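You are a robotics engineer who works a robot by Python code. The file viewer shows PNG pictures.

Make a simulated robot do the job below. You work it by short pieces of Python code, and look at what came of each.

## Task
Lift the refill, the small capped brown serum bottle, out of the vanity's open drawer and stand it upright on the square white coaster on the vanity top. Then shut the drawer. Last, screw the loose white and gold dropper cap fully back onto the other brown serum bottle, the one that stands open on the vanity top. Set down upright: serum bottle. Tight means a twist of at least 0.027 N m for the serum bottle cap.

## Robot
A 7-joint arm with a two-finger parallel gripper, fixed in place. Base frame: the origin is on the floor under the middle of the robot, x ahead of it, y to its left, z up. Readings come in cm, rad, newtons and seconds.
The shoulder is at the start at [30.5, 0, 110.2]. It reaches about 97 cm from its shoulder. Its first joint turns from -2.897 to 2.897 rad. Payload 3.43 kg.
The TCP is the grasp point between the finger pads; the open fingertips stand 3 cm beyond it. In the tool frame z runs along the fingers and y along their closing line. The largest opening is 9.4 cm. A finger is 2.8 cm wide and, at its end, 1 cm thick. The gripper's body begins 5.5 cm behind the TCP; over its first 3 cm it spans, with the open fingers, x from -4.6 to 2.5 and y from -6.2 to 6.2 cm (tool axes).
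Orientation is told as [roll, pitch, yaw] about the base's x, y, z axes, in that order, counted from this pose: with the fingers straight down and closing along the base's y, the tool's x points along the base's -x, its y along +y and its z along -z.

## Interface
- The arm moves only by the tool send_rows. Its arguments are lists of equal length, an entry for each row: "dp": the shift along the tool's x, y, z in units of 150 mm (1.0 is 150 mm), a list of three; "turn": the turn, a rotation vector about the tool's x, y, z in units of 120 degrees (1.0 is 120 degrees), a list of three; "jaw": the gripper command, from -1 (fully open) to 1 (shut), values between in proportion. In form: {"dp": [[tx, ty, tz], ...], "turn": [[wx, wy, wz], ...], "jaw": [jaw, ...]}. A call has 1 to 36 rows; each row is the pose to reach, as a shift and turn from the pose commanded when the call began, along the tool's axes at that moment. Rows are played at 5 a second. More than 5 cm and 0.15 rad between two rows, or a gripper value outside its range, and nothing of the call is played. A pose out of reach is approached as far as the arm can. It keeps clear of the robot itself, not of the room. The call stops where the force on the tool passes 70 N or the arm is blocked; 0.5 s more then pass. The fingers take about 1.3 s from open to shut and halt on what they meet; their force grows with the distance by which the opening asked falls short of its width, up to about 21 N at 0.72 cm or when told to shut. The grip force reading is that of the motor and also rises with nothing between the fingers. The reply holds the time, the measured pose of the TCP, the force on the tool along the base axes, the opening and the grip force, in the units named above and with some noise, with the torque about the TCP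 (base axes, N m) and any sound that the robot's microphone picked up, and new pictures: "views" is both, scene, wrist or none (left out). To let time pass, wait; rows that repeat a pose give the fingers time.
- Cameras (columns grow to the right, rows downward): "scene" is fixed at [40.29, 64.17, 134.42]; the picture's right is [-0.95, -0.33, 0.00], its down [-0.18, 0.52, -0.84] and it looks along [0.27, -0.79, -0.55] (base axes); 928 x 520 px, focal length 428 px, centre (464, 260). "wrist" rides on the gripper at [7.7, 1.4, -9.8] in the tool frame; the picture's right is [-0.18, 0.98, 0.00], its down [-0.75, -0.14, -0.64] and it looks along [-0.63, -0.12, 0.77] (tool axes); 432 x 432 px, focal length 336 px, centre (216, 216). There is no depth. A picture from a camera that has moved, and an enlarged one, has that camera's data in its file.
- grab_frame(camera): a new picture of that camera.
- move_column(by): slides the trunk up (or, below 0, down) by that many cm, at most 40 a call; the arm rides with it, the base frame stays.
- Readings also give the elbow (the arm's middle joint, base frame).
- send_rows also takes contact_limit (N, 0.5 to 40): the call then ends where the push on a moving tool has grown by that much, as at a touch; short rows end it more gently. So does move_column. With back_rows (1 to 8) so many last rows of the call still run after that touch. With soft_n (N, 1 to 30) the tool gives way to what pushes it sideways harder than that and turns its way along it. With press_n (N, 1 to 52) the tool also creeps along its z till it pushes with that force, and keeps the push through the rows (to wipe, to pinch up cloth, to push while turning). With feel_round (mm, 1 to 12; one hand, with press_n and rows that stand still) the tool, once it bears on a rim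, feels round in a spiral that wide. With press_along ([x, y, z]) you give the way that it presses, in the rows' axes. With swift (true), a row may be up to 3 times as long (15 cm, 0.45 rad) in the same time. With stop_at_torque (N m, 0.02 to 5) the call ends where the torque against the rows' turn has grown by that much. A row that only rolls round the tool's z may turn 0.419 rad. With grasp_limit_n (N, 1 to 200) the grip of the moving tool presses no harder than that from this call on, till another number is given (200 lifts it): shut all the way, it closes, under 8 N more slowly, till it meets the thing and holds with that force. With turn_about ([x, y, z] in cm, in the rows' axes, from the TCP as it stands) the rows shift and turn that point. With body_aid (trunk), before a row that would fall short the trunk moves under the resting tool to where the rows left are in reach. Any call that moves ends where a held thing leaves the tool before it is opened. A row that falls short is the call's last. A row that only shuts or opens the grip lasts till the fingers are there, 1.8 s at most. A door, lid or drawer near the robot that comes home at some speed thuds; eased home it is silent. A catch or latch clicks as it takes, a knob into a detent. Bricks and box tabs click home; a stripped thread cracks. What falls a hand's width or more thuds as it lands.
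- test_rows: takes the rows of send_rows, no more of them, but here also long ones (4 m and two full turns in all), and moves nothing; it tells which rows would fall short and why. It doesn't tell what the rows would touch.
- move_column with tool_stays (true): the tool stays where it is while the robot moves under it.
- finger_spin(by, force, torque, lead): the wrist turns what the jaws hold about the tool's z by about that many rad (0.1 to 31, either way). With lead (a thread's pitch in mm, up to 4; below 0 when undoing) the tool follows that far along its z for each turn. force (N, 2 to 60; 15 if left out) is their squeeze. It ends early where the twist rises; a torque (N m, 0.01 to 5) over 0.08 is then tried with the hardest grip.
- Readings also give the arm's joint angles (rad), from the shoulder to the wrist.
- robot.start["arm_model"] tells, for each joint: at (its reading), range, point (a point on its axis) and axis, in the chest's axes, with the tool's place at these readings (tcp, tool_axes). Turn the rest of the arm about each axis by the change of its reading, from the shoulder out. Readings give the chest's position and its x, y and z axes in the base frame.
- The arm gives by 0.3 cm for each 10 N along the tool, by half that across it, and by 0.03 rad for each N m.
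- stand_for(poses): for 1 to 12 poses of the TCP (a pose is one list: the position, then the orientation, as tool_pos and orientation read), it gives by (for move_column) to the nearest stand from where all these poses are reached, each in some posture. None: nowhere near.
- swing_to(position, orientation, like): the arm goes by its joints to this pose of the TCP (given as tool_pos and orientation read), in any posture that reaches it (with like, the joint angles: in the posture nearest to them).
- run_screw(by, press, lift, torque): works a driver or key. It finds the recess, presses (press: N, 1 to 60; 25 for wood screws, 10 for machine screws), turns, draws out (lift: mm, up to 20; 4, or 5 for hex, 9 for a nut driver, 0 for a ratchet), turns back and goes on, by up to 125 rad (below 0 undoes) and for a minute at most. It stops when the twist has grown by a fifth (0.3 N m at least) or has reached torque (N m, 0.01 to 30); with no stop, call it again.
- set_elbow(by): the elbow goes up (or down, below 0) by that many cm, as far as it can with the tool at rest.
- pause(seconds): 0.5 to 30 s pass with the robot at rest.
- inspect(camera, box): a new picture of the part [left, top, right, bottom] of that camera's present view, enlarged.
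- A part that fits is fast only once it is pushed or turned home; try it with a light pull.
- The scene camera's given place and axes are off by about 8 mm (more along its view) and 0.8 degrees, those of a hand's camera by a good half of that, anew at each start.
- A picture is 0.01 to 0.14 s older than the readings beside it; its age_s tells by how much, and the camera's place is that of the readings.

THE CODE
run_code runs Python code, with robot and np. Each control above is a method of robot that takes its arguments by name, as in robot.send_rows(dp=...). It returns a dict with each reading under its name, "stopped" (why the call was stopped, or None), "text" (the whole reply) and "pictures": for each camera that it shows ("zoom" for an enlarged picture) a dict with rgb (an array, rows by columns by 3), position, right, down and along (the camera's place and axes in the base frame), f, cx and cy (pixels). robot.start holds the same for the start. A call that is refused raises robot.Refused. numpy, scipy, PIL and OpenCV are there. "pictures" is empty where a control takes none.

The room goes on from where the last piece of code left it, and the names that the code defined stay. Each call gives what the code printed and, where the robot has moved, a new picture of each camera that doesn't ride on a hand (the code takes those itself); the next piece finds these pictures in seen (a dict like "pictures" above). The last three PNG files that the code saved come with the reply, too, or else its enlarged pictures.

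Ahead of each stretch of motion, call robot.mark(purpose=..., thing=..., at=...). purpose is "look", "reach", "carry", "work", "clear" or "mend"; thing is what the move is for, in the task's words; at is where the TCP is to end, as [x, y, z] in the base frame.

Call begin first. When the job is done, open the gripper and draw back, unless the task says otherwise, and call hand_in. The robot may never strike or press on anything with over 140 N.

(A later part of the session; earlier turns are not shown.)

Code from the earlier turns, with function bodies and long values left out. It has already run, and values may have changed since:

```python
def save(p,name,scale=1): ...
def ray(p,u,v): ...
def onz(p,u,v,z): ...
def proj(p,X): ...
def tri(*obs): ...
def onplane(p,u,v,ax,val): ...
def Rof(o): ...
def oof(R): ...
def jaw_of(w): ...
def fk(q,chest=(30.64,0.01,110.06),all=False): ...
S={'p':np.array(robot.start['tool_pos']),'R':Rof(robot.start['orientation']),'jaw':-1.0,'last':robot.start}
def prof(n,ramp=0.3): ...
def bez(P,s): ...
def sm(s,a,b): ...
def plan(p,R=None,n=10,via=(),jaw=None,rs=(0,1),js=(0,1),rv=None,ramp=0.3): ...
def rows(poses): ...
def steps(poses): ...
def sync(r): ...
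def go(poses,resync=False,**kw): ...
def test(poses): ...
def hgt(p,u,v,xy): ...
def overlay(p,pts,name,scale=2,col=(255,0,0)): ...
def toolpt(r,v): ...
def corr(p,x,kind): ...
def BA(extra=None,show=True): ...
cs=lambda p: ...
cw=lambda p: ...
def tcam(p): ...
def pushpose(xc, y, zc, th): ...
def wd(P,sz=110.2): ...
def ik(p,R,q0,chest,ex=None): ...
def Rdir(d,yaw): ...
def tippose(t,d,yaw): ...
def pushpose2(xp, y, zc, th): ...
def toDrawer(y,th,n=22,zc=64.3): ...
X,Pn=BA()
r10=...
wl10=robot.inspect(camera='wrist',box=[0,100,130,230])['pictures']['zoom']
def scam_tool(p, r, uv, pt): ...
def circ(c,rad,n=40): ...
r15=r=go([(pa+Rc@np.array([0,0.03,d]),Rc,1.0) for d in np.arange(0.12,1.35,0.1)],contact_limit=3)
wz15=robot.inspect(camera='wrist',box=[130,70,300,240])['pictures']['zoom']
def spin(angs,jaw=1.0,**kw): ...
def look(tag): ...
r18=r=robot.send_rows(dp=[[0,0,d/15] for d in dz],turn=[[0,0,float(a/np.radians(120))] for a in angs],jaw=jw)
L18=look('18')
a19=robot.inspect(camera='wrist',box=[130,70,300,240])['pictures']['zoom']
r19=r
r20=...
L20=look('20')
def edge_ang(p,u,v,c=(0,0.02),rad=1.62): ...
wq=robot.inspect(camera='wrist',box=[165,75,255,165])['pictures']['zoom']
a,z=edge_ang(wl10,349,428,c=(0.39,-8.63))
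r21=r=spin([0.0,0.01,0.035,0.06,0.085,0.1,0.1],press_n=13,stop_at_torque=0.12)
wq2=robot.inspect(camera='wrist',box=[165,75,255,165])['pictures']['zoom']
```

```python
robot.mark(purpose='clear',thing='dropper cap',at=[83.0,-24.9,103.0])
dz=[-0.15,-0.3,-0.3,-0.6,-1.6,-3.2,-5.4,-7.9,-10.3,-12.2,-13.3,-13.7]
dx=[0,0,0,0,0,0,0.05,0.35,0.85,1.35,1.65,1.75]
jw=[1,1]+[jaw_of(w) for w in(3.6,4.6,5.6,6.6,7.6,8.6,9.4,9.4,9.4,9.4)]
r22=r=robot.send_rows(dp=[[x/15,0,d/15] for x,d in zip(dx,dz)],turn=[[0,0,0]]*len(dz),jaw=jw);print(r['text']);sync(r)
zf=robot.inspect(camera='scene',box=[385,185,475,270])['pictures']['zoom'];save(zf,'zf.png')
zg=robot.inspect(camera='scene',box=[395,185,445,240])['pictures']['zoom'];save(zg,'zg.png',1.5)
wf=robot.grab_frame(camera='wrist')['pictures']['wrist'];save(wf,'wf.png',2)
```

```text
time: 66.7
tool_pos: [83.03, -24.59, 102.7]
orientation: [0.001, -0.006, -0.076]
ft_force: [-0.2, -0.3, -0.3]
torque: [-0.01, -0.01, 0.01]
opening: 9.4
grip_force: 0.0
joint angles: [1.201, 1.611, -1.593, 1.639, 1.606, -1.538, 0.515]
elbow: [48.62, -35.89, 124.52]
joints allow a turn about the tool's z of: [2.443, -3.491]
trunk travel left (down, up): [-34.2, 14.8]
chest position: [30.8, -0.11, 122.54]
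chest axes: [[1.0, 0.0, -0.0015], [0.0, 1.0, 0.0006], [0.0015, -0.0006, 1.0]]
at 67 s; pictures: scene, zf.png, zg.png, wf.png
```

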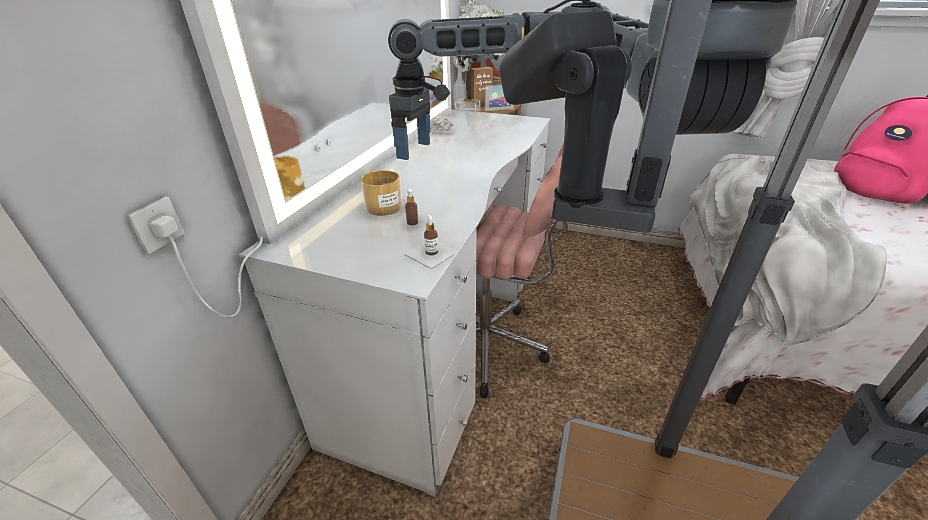

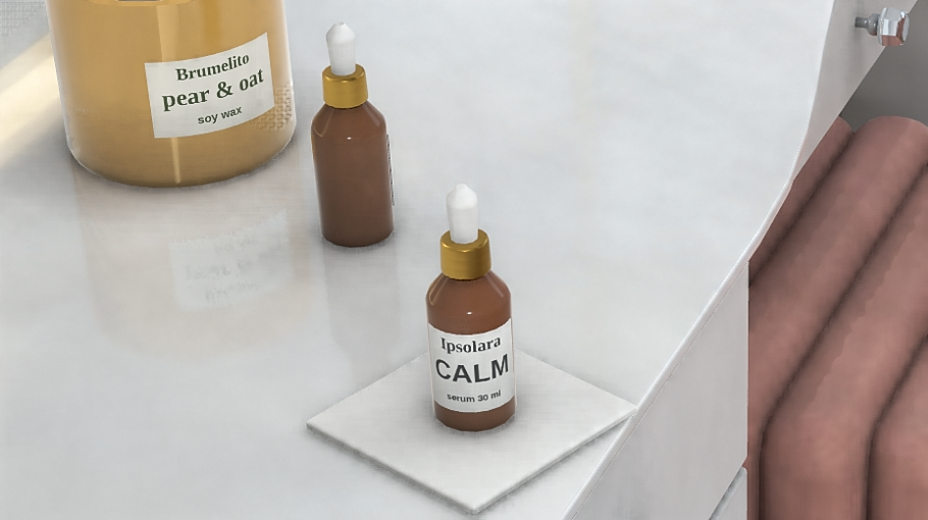

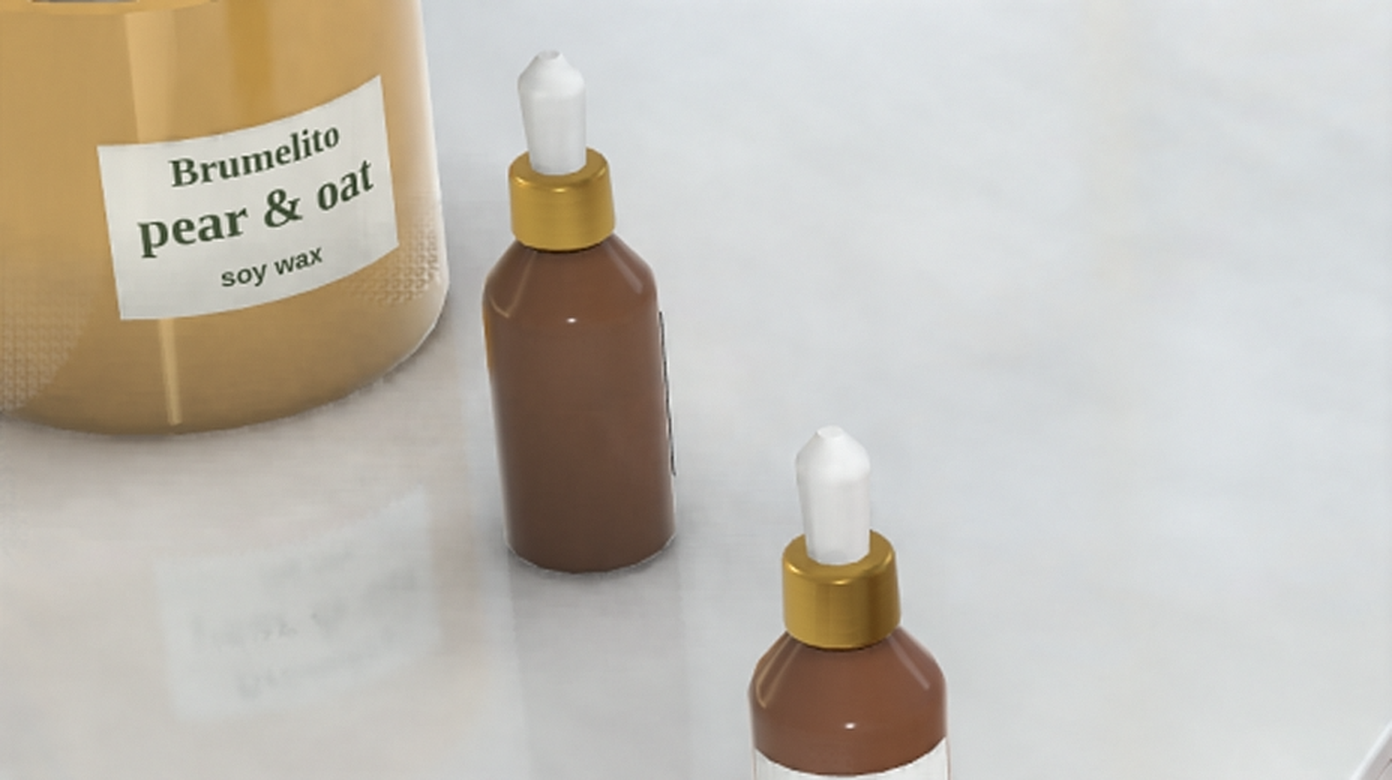

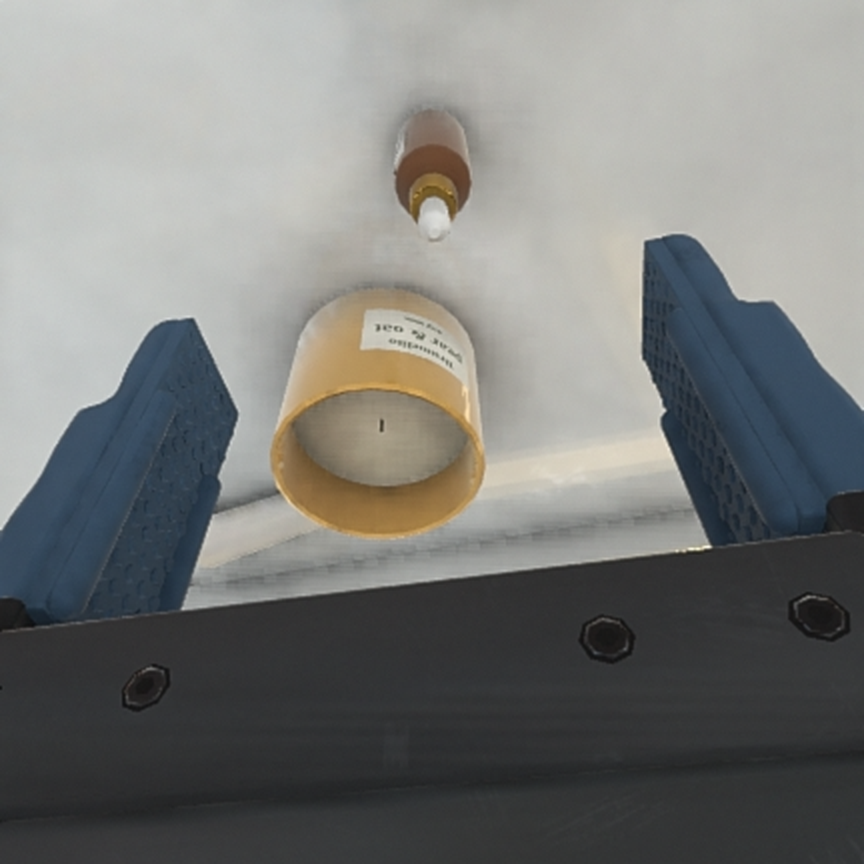

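```python
print('capped top',tri((cs(zg),549/1.5,55/1.5),(cw(wf),436/2,235/2)),'refill height',Pn['rtop2'][2]-Pn['c0'][2])
b=onz(cs(zg),591/1.5,533/1.5,80.0);print('base',b,'height',hgt(cs(zg),549/1.5,55/1.5,b[:2])[2]-80)
zh=robot.inspect(camera='scene',box=[400,315,480,415])['pictures']['zoom'];save(zh,'zh.png')
```

```text
capped top (array([ 85.224, -24.855,  89.696]), [0.01, 0.01]) refill height 9.681823816598268
base [ 85.266 -24.928  80.   ] height 9.653785654832518
at 67 s; pictures: zh.png
```

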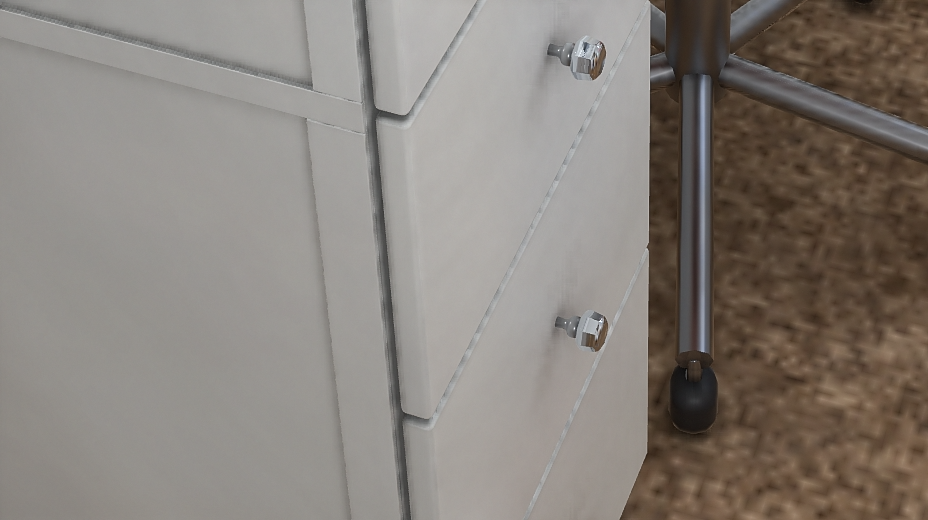

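Request:
hand_in()

```text
Handed in.
```

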